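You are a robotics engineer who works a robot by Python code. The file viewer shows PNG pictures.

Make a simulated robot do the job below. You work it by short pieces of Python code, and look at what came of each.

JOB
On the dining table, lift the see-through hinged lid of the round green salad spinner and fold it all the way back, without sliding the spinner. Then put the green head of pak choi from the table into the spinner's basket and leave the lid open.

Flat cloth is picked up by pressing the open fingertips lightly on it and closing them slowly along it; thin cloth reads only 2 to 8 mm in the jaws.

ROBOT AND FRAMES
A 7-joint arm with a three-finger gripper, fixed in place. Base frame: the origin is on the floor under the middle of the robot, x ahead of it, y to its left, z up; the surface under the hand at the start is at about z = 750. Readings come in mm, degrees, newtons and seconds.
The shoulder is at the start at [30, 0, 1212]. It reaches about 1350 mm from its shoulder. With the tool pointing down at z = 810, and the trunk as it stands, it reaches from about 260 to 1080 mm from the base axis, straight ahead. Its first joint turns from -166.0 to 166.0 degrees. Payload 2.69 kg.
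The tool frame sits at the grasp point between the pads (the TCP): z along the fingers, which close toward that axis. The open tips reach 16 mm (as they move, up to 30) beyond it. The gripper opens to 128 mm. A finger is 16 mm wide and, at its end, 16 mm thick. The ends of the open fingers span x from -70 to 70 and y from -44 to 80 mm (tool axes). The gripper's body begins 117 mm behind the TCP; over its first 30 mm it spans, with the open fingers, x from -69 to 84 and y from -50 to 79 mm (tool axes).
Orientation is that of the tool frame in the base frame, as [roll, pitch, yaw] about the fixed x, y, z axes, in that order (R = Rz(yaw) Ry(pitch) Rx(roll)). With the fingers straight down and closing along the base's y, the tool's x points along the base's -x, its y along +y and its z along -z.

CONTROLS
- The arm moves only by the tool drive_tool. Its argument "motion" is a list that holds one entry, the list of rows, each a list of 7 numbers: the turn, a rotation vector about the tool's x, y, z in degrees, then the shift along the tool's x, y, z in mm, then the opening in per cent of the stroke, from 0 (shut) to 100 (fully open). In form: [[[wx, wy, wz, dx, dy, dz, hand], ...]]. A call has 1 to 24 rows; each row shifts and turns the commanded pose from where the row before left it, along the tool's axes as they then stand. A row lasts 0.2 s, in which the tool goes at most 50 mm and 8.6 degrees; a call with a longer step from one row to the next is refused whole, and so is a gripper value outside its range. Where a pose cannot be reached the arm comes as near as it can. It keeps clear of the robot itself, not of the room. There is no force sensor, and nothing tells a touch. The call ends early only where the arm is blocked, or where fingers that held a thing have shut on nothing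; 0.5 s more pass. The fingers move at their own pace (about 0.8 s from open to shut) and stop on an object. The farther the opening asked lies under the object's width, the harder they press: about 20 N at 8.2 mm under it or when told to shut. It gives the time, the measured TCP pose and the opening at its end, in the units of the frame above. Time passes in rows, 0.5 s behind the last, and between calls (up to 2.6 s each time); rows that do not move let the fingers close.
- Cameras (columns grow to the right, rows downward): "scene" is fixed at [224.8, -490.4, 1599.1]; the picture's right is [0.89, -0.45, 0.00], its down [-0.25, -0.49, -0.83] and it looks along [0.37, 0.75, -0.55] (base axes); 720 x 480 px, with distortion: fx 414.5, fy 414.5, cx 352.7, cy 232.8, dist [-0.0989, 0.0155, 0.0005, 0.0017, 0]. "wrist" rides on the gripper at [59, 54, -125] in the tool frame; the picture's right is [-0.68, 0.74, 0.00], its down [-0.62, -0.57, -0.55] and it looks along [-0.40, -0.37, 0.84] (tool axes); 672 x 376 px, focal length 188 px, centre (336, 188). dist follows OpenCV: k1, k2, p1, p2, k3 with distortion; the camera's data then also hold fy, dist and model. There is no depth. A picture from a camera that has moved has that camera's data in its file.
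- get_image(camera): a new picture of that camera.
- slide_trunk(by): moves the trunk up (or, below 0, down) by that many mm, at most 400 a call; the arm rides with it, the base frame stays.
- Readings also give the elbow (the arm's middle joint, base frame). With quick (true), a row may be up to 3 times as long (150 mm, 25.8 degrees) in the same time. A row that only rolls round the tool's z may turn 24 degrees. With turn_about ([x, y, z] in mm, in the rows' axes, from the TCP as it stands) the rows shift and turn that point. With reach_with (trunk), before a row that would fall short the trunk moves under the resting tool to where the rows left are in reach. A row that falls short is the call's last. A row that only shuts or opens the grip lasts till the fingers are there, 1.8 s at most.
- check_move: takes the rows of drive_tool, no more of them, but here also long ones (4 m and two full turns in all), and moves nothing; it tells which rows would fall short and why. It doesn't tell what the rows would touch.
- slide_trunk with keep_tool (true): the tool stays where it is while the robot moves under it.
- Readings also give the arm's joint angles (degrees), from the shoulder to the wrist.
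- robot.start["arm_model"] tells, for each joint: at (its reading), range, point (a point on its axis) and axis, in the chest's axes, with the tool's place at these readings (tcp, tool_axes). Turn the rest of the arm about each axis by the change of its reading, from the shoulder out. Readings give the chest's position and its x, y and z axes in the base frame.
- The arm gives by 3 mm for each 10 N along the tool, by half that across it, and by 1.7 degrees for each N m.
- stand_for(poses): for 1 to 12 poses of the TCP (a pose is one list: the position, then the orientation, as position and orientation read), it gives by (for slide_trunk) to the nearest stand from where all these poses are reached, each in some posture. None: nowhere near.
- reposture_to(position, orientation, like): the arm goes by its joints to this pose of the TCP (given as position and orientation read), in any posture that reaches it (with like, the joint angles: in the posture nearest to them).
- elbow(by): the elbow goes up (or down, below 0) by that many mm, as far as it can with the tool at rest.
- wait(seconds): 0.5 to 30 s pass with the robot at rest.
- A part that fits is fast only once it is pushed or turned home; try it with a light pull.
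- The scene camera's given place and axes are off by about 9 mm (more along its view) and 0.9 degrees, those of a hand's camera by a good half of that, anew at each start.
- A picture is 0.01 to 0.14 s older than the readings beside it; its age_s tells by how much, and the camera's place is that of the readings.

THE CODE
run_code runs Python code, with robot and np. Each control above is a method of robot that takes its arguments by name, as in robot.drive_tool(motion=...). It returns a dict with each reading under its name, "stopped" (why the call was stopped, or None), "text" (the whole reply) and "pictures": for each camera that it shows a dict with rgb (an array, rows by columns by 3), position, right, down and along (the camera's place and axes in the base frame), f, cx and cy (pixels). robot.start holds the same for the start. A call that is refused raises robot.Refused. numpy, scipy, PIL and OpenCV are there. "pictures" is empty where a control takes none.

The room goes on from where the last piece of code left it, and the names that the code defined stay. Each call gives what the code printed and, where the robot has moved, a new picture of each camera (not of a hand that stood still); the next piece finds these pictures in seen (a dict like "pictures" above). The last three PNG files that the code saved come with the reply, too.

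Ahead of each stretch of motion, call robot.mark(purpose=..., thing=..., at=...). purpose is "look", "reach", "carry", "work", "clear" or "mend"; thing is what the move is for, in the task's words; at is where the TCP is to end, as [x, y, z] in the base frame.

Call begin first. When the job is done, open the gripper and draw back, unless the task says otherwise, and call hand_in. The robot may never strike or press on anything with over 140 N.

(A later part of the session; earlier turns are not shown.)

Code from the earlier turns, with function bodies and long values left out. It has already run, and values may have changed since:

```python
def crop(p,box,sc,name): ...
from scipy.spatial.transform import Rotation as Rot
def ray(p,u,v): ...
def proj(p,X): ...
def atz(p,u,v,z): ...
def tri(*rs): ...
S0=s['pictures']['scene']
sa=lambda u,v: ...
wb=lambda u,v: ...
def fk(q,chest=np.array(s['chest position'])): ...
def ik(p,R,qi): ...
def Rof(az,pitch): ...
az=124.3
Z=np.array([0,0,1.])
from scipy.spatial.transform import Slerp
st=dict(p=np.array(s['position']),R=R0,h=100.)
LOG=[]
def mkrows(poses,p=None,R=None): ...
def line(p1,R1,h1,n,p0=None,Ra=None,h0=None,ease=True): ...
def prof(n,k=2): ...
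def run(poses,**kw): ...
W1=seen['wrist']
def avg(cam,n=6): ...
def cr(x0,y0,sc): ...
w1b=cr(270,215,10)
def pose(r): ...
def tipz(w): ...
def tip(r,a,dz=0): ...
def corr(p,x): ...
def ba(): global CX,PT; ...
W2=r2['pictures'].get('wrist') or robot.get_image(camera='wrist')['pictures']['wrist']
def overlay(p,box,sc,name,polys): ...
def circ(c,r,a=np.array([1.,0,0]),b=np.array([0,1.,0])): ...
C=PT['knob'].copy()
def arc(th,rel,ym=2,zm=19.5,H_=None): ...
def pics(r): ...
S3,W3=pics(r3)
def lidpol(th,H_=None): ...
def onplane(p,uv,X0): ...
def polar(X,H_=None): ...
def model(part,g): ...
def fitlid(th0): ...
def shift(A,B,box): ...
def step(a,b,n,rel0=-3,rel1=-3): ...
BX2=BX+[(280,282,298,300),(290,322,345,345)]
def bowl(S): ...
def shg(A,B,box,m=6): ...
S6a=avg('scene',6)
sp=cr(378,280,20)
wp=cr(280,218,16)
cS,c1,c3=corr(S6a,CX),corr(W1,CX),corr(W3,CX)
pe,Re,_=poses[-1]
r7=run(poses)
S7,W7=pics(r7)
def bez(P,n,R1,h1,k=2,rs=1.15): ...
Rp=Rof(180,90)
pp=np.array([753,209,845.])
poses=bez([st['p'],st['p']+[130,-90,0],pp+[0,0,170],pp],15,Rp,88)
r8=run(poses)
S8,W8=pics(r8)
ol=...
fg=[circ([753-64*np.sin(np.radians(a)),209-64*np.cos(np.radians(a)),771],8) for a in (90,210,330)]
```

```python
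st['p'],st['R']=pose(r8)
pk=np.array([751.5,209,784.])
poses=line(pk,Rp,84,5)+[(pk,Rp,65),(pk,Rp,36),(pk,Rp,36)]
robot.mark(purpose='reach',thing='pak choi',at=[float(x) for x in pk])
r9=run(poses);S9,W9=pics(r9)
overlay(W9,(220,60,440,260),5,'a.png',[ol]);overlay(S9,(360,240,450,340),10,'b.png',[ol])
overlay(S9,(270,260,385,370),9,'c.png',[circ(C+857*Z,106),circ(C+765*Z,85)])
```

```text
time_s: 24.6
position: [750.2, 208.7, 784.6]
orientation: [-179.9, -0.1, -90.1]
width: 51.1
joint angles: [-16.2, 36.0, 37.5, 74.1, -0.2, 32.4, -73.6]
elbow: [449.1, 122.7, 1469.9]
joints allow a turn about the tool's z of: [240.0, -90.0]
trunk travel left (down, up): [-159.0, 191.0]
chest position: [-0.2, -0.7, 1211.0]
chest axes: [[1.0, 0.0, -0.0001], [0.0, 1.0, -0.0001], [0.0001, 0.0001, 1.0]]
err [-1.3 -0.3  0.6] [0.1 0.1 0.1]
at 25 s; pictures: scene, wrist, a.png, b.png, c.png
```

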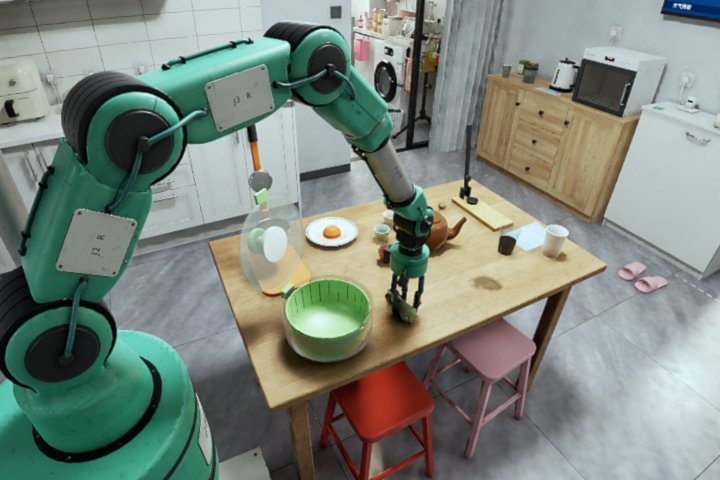

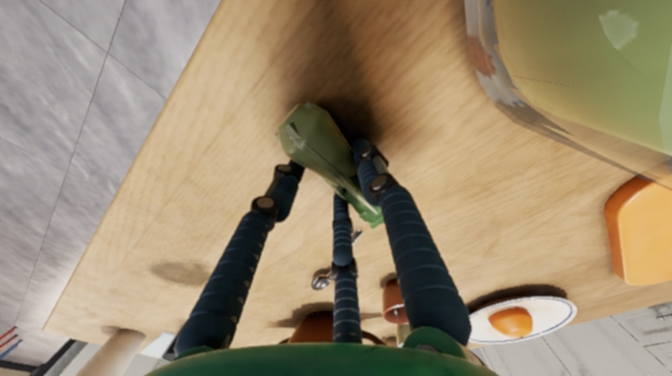

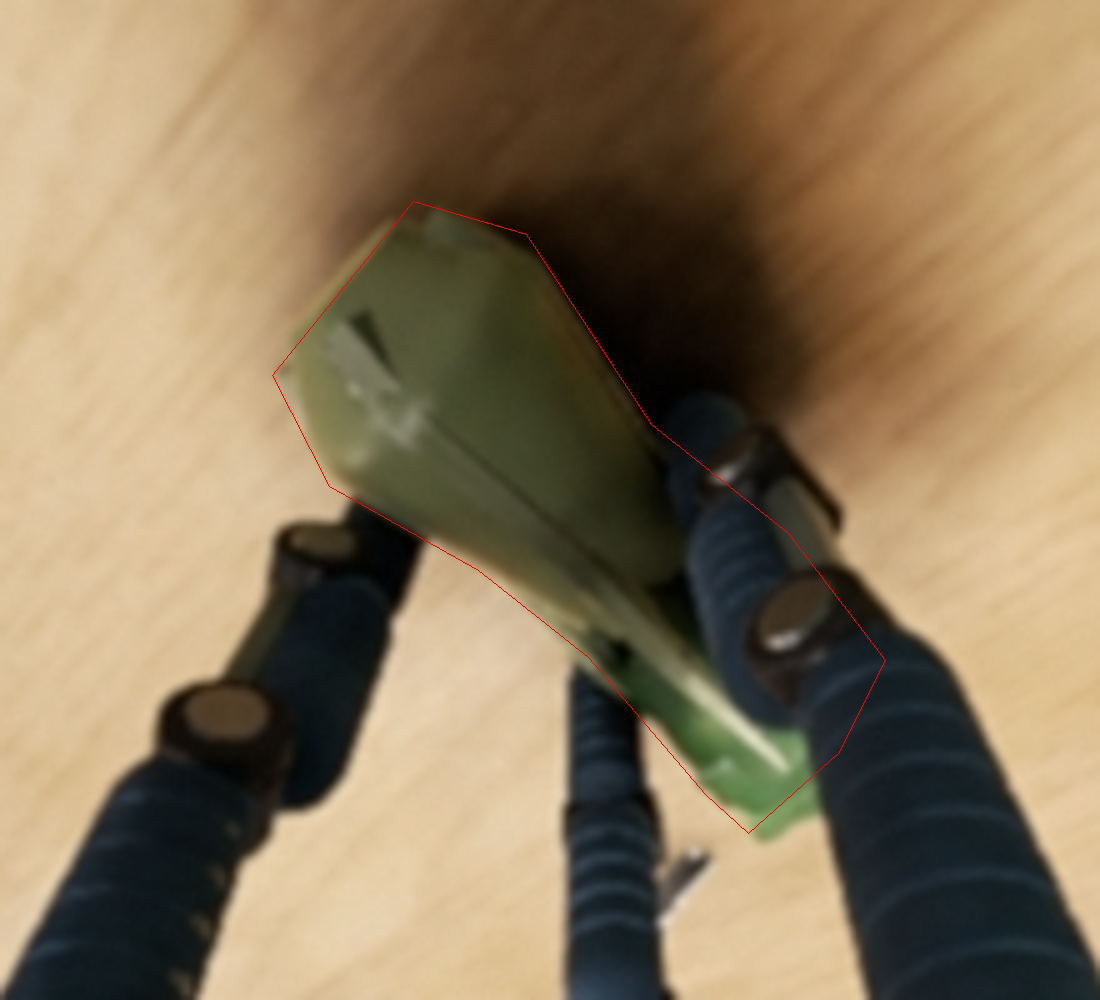

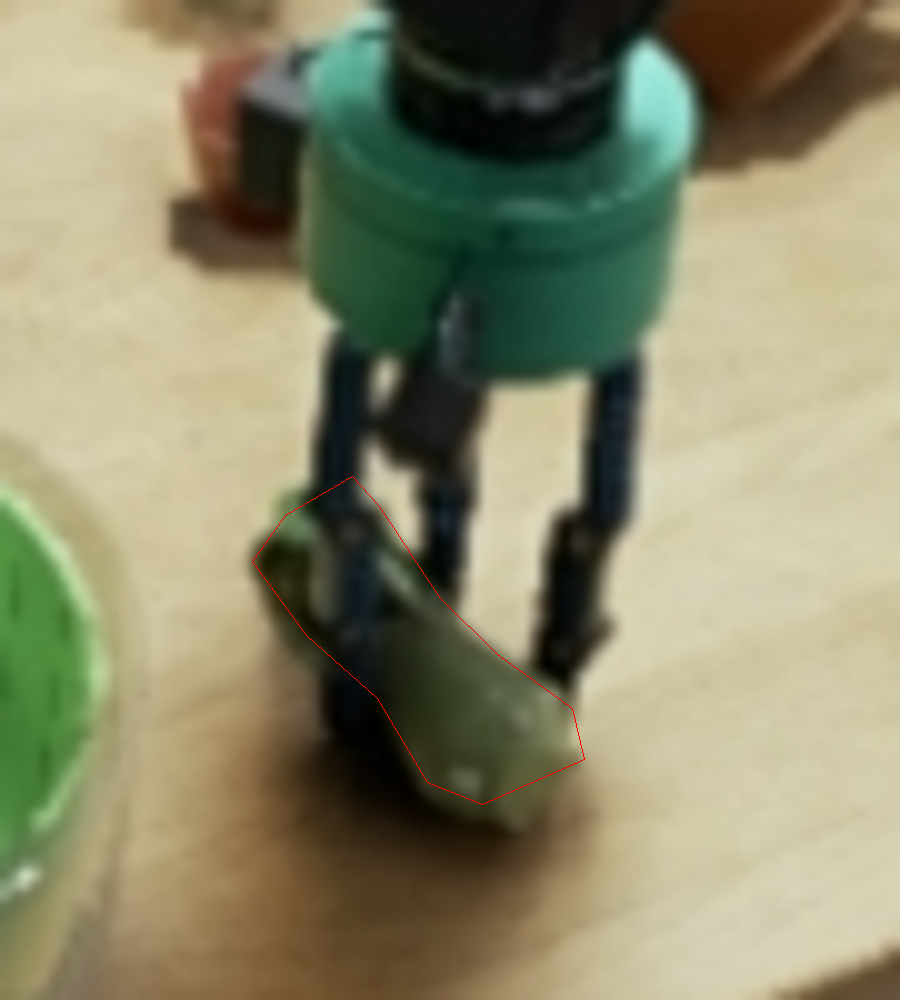

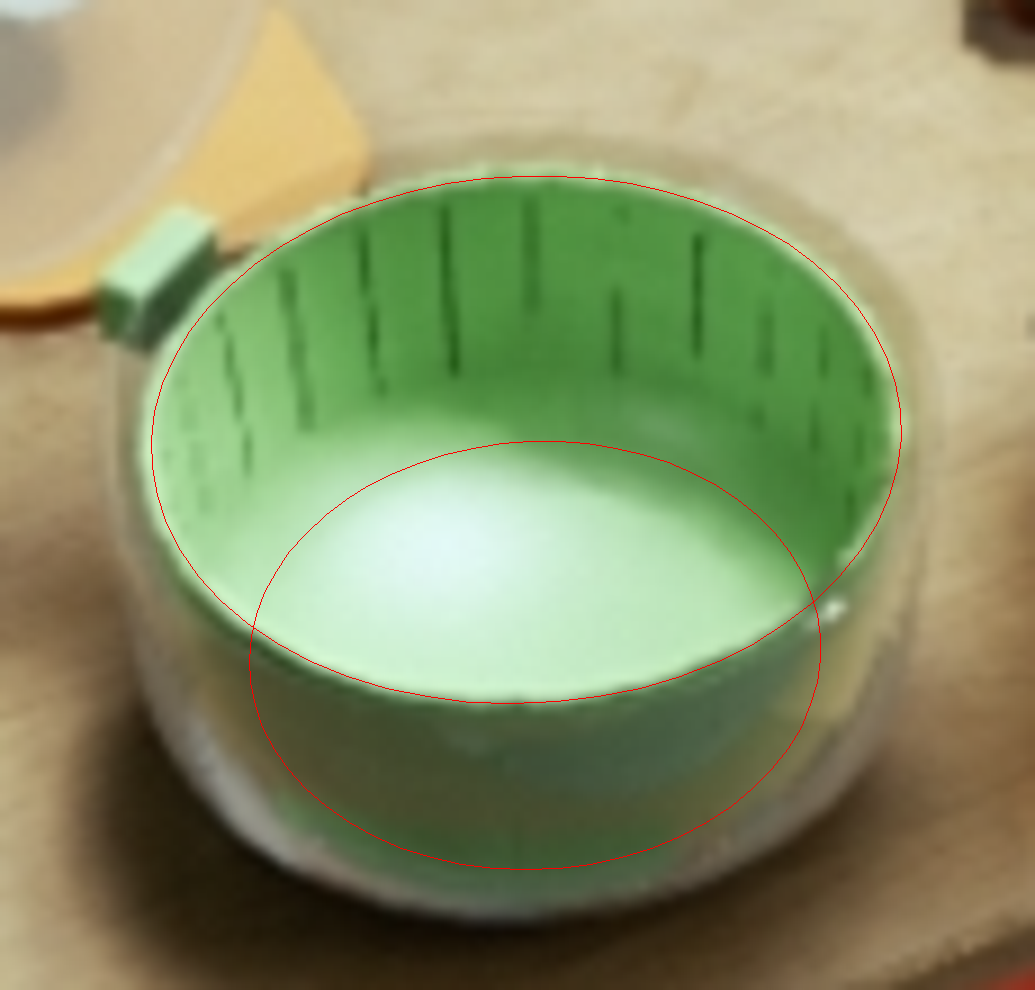

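```python
st['p'],st['R']=pose(r9);st['h']=33.5
pb=np.array([527,211,880.])
poses=bez([st['p'],st['p']+[0,0,215],pb+[0,0,125],pb],15,Rp,33.5,k=3)
for p,R,h in poses: print(p,'x span',round(p[0]-42),round(p[0]+26),'bottom',round(p[2]-36))
ok=all(p[2]-36>885 for p,R,h in poses if p[0]-52<640 and p[0]+36>620)
print(ok,robot.check_move(motion=[mkrows(poses)])['text'])
if ok:
    robot.mark(purpose='carry',thing='pak choi',at=[527,211,800])
    r10=run(poses);S10,W10=pics(r10)
pol=[circ(C+760*Z,88),circ(C+750*Z,88)]
overlay(W2,(240,60,350,200),7,'a.png',pol);overlay(W9,(440,0,672,200),5,'b.png',pol);overlay(S9,(270,260,385,370),9,'c.png',pol)
```

```text
[750.1 208.7 792.6] x span 708 776 bottom 757
[749.2 208.7 808.6] x span 707 775 bottom 773
[746.1 208.7 832.4] x span 704 772 bottom 796
[738.1 208.8 863.4] x span 696 764 bottom 827
[725.  209.  892.6] x span 683 751 bottom 857
[706.6 209.1 918.7] x span 665 733 bottom 883
[682.8 209.4 940.1] x span 641 709 bottom 904
[654.5 209.7 955. ] x span 613 681 bottom 919
[623.4 210.  962.2] x span 581 649 bottom 926
[591.5 210.3 960.3] x span 550 618 bottom 924
[562.1 210.6 948.2] x span 520 588 bottom 912
[539.6 210.9 925.7] x span 498 566 bottom 890
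[530.  211.  903.8] x span 488 556 bottom 868
[527.3 211.  888. ] x span 485 553 bottom 852
[527. 211. 880.] x span 485 553 bottom 844
True every row is in reach
time_s: 28.0
position: [527.1, 210.5, 879.7]
orientation: [-180.0, 0.0, -90.0]
width: 49.9
joint angles: [-22.8, 9.2, 45.2, 102.0, 0.2, 23.6, -67.4]
elbow: [298.3, 117.9, 1607.3]
joints allow a turn about the tool's z of: [240.0, -100.0]
trunk travel left (down, up): [-159.0, 191.0]
chest position: [-0.2, -0.7, 1211.1]
chest axes: [[1.0, 0.0, -0.0001], [0.0, 1.0, -0.0001], [0.0001, 0.0001, 1.0]]
err [ 0.1 -0.5 -0.3] [ 0. -0. -0.]
at 28 s; pictures: scene, wrist, a.png, b.png, c.png
```

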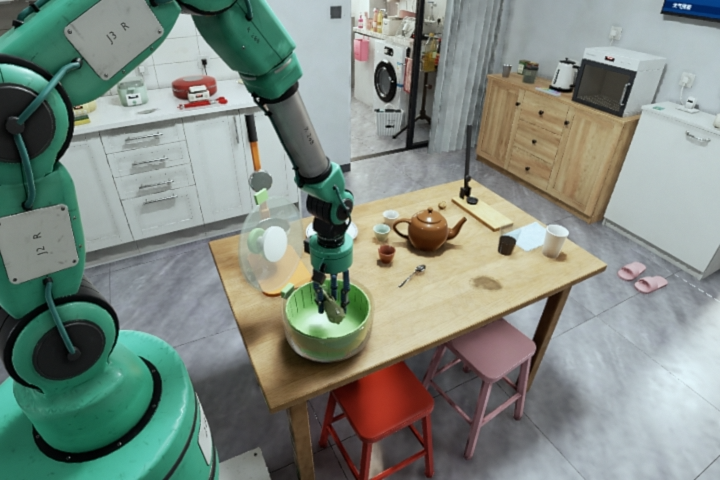

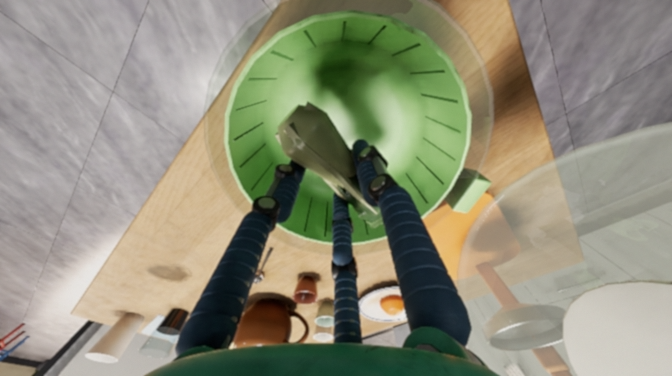

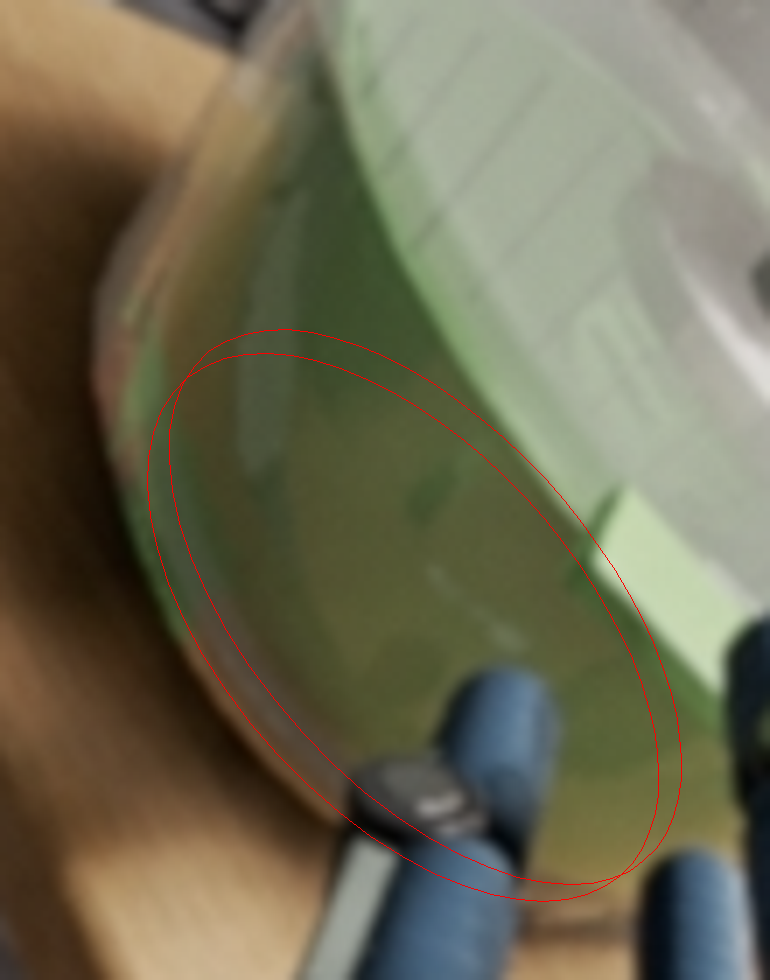

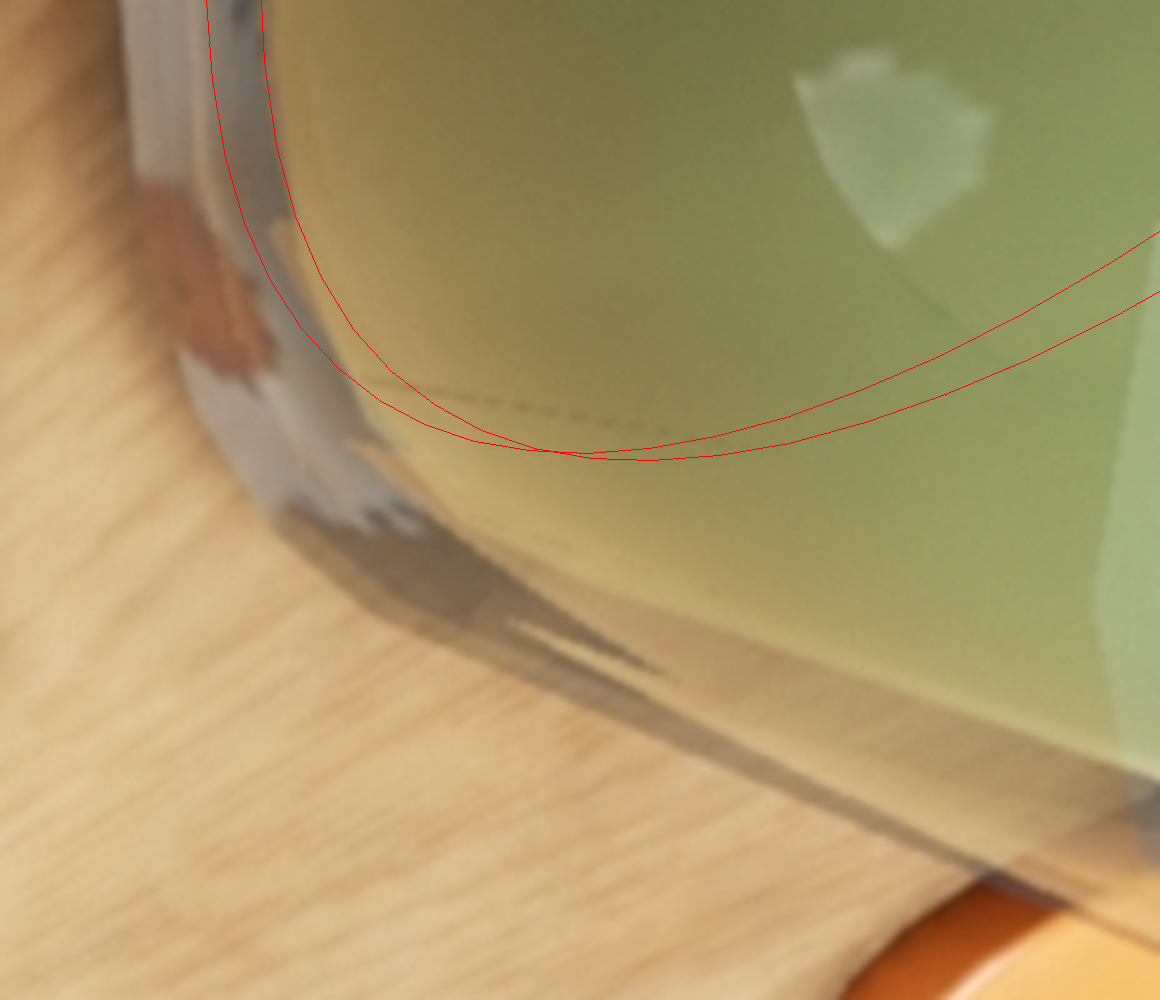

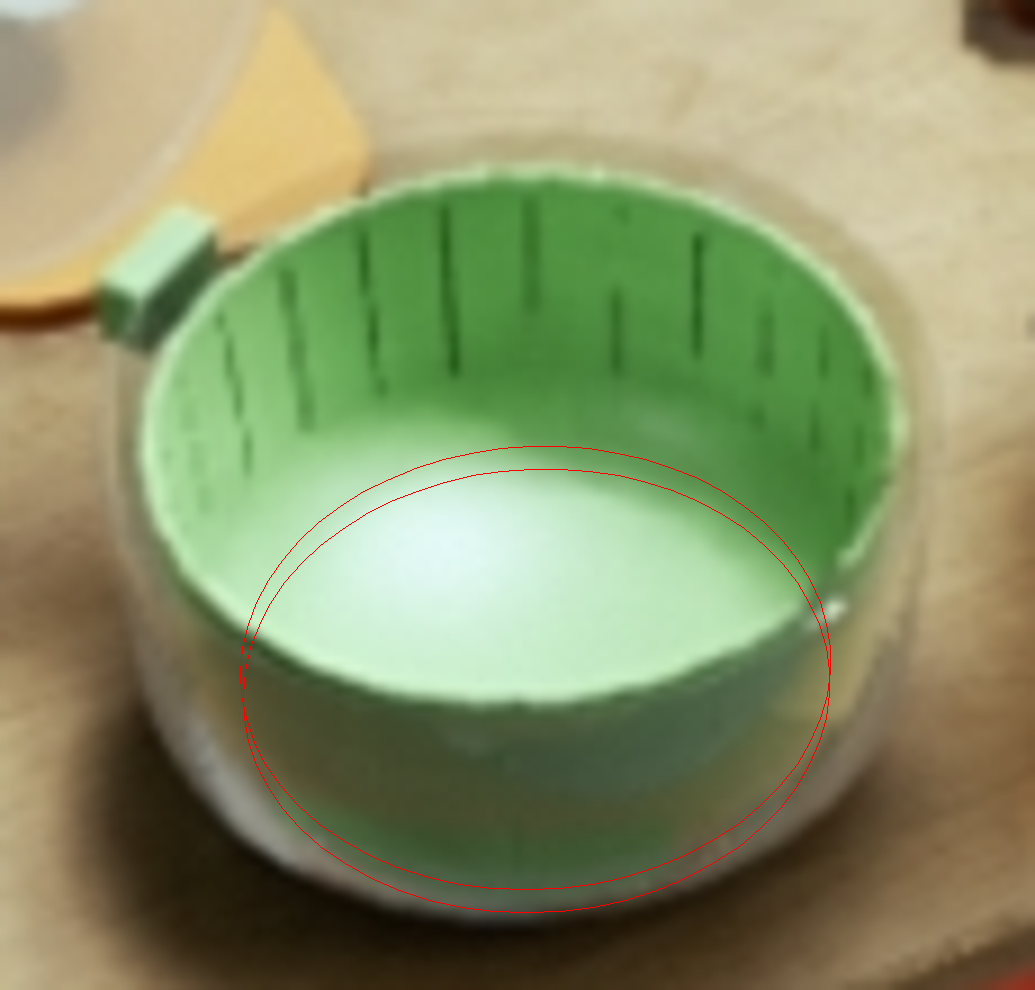

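```python
st['p'],st['R']=pose(r10)
pd=np.array([527,211,799.])
poses=line(pd,Rp,33.5,7)+[(pd,Rp,48),(pd,Rp,68)]
robot.mark(purpose='carry',thing='pak choi',at=[float(x) for x in pd])
r11=run(poses);S11,W11=pics(r11)
crop(W11,(220,60,440,260),5,'a.png');crop(S11,(230,185,385,370),6,'b.png')
```

```text
time_s: 30.7
position: [527.1, 211.7, 798.5]
orientation: [179.9, -0.1, -90.0]
width: 86.9
joint angles: [-23.0, 16.4, 48.6, 97.8, 0.3, 17.3, -67.3]
elbow: [348.3, 135.1, 1552.5]
joints allow a turn about the tool's z of: [240.0, -100.0]
trunk travel left (down, up): [-159.0, 191.0]
chest position: [-0.2, -0.7, 1211.0]
chest axes: [[1.0, 0.0, -0.0001], [0.0, 1.0, -0.0001], [0.0001, 0.0001, 1.0]]
err [ 0.1  0.7 -0.5] [-0.1  0.1  0. ]
at 31 s; pictures: scene, wrist, a.png, b.png
```

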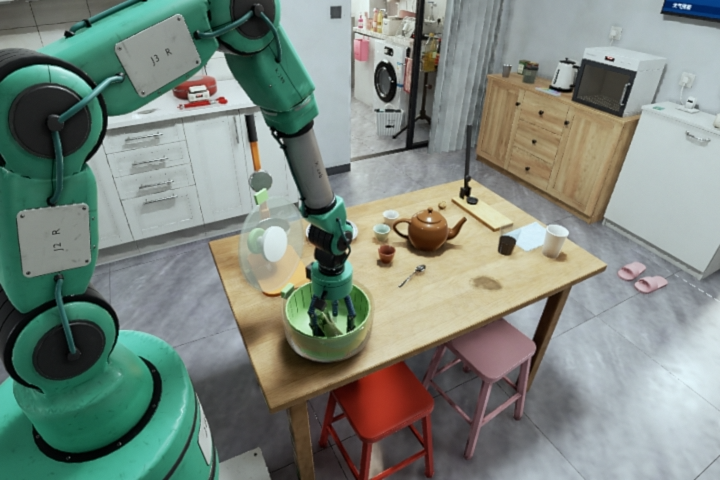

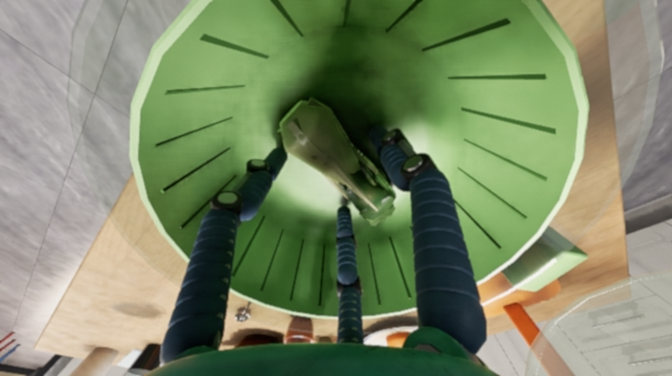

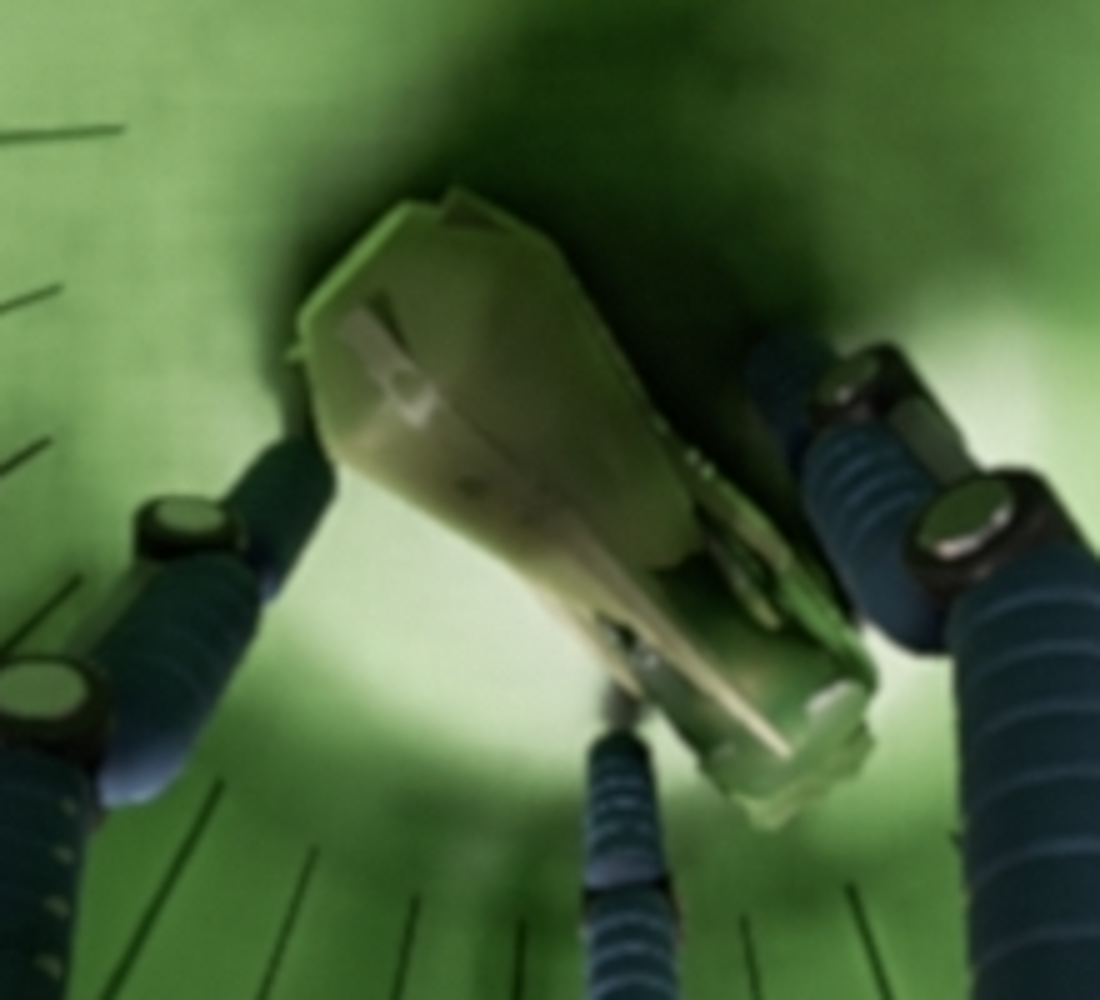

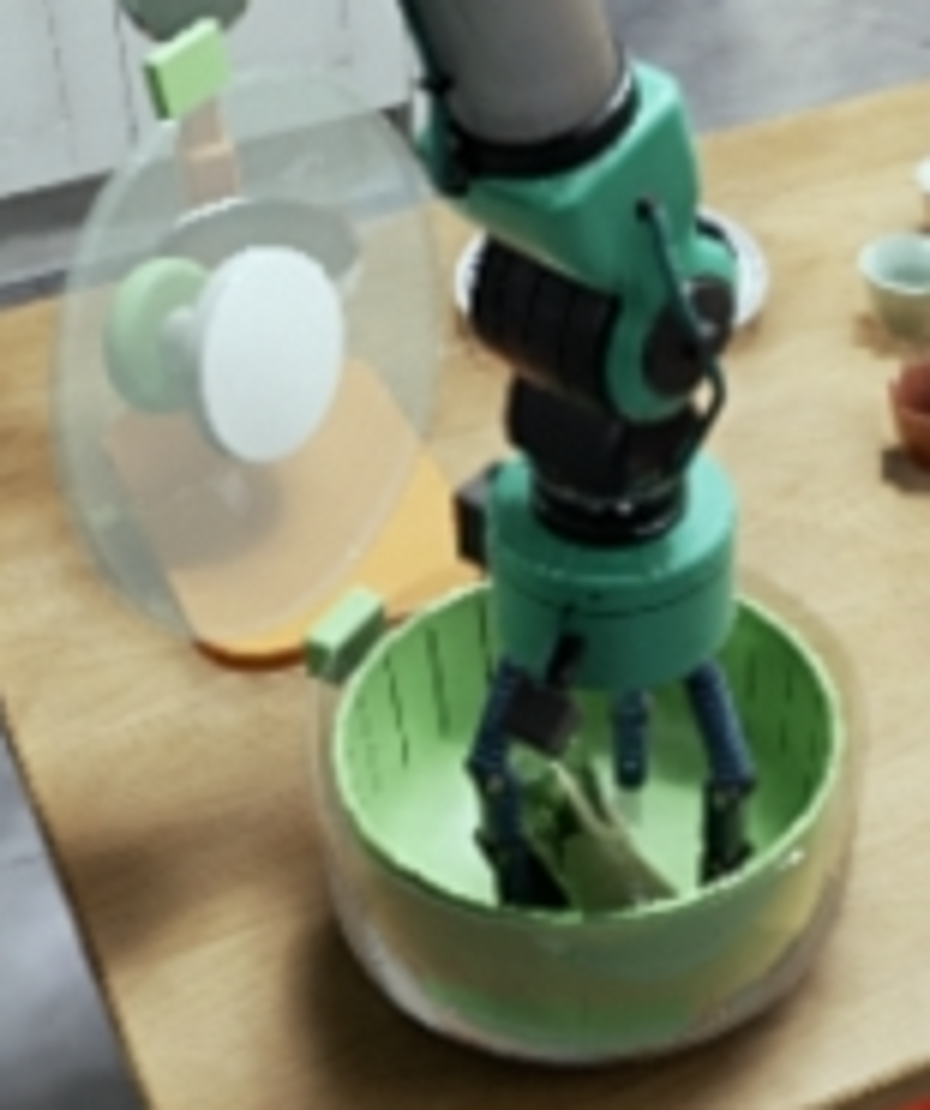

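```python
st['p'],st['R']=pose(r11)
pe=np.array([610,170,1070.])
poses=bez([st['p'],st['p']+[3,0,150],pe+[-65,30,-80],pe],10,Rp,100,rs=1)
print(robot.check_move(motion=[mkrows(poses)])['text'])
robot.mark(purpose='clear',thing='pak choi',at=[float(x) for x in pe])
r12=run(poses);S12,W12=pics(r12)
print('bowl',[shg(S7,S12,b_) for b_ in BX2[:4]],'lid',shg(S7,S12,(250,188,288,265)))
print('base vs start',shg(S0,S12,(295,350,355,368)),'spoon',shg(S0,S12,(404,262,428,282)))
crop(S12,(225,180,440,375),5,'a.png')
```

```text
every row is in reach
time_s: 33.1
position: [609.7, 166.7, 1068.5]
orientation: [-179.7, 0.5, -90.0]
width: 126.3
joint angles: [-15.9, 2.7, 33.9, 99.0, 0.6, 44.1, -74.5]
elbow: [237.8, 57.6, 1681.2]
joints allow a turn about the tool's z of: [240.0, -90.0]
trunk travel left (down, up): [-159.0, 191.0]
chest position: [-0.1, -0.8, 1211.0]
chest axes: [[1.0, 0.0, -0.0002], [0.0, 1.0, 0.0], [0.0002, 0.0, 1.0]]
err [-0.3 -3.3 -1.5] [ 0.3 -0.5  0. ]
bowl [([0.0, -0.1], 0.991), ([0.1, -0.2], 0.977), ([0.0, 0.0], 0.998), ([0.0, 0.0], 0.999)] lid ([-0.1, 0.1], 0.944)
base vs start ([-0.4, -0.2], 0.995) spoon ([0.0, 0.0], 1.0)
at 33 s; pictures: scene, wrist, a.png
```

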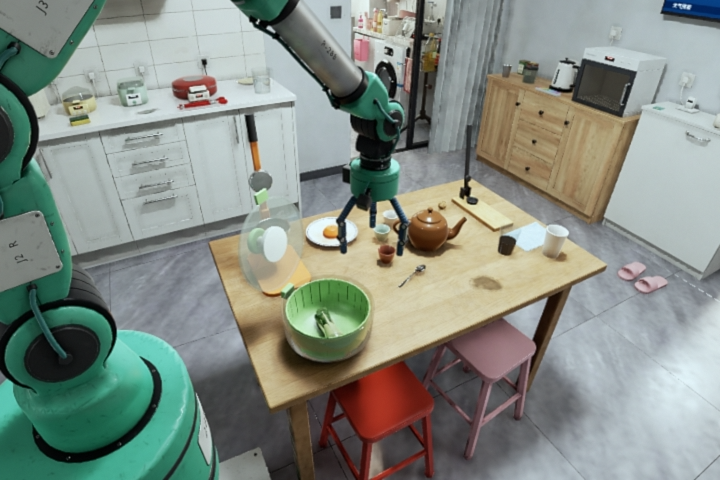

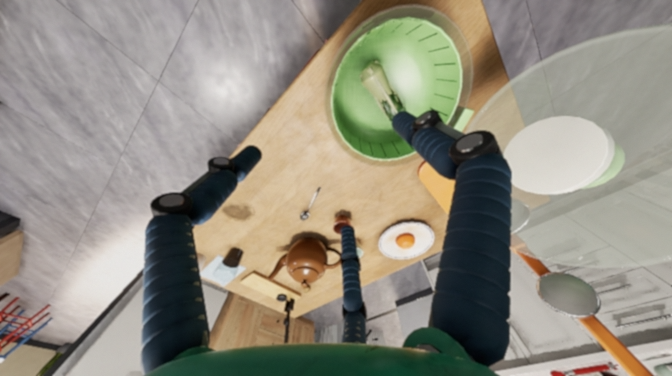

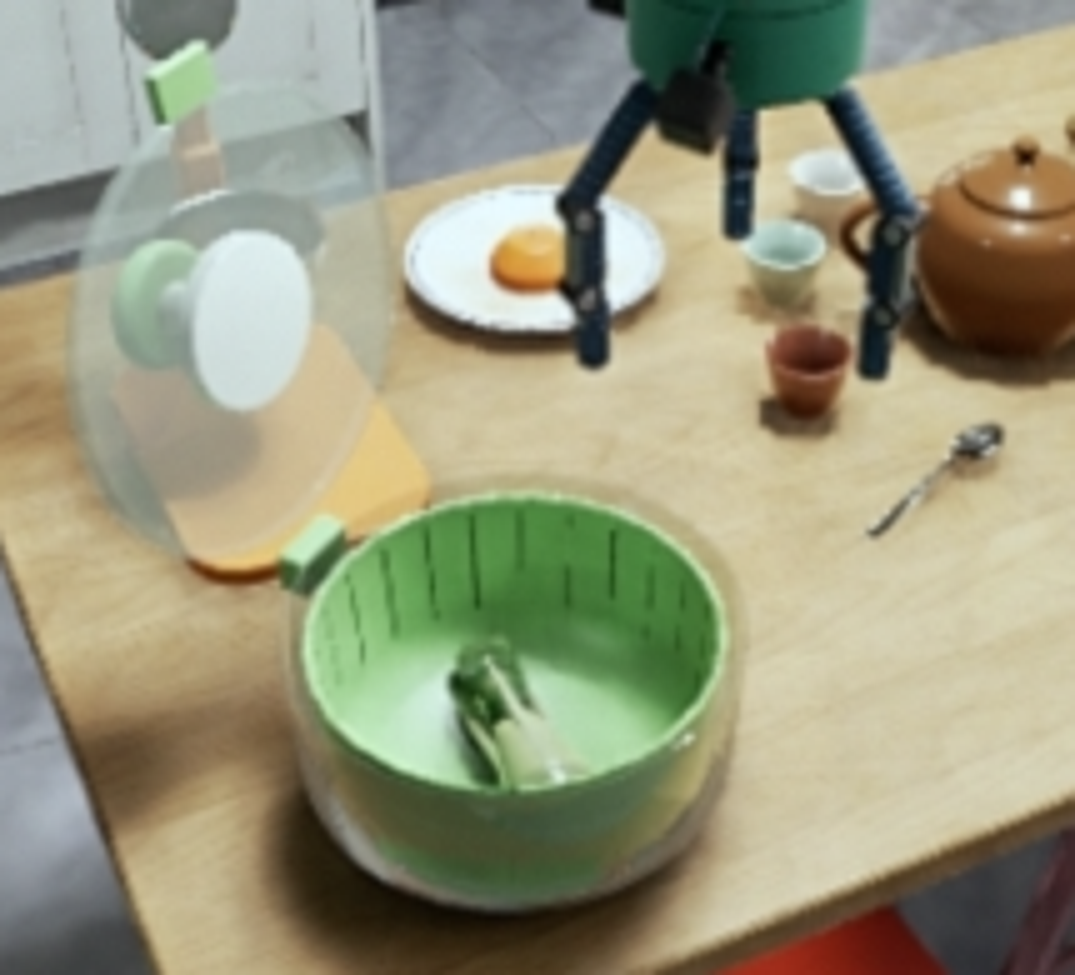

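Request:
hand_in()

```text
Handed in.
```

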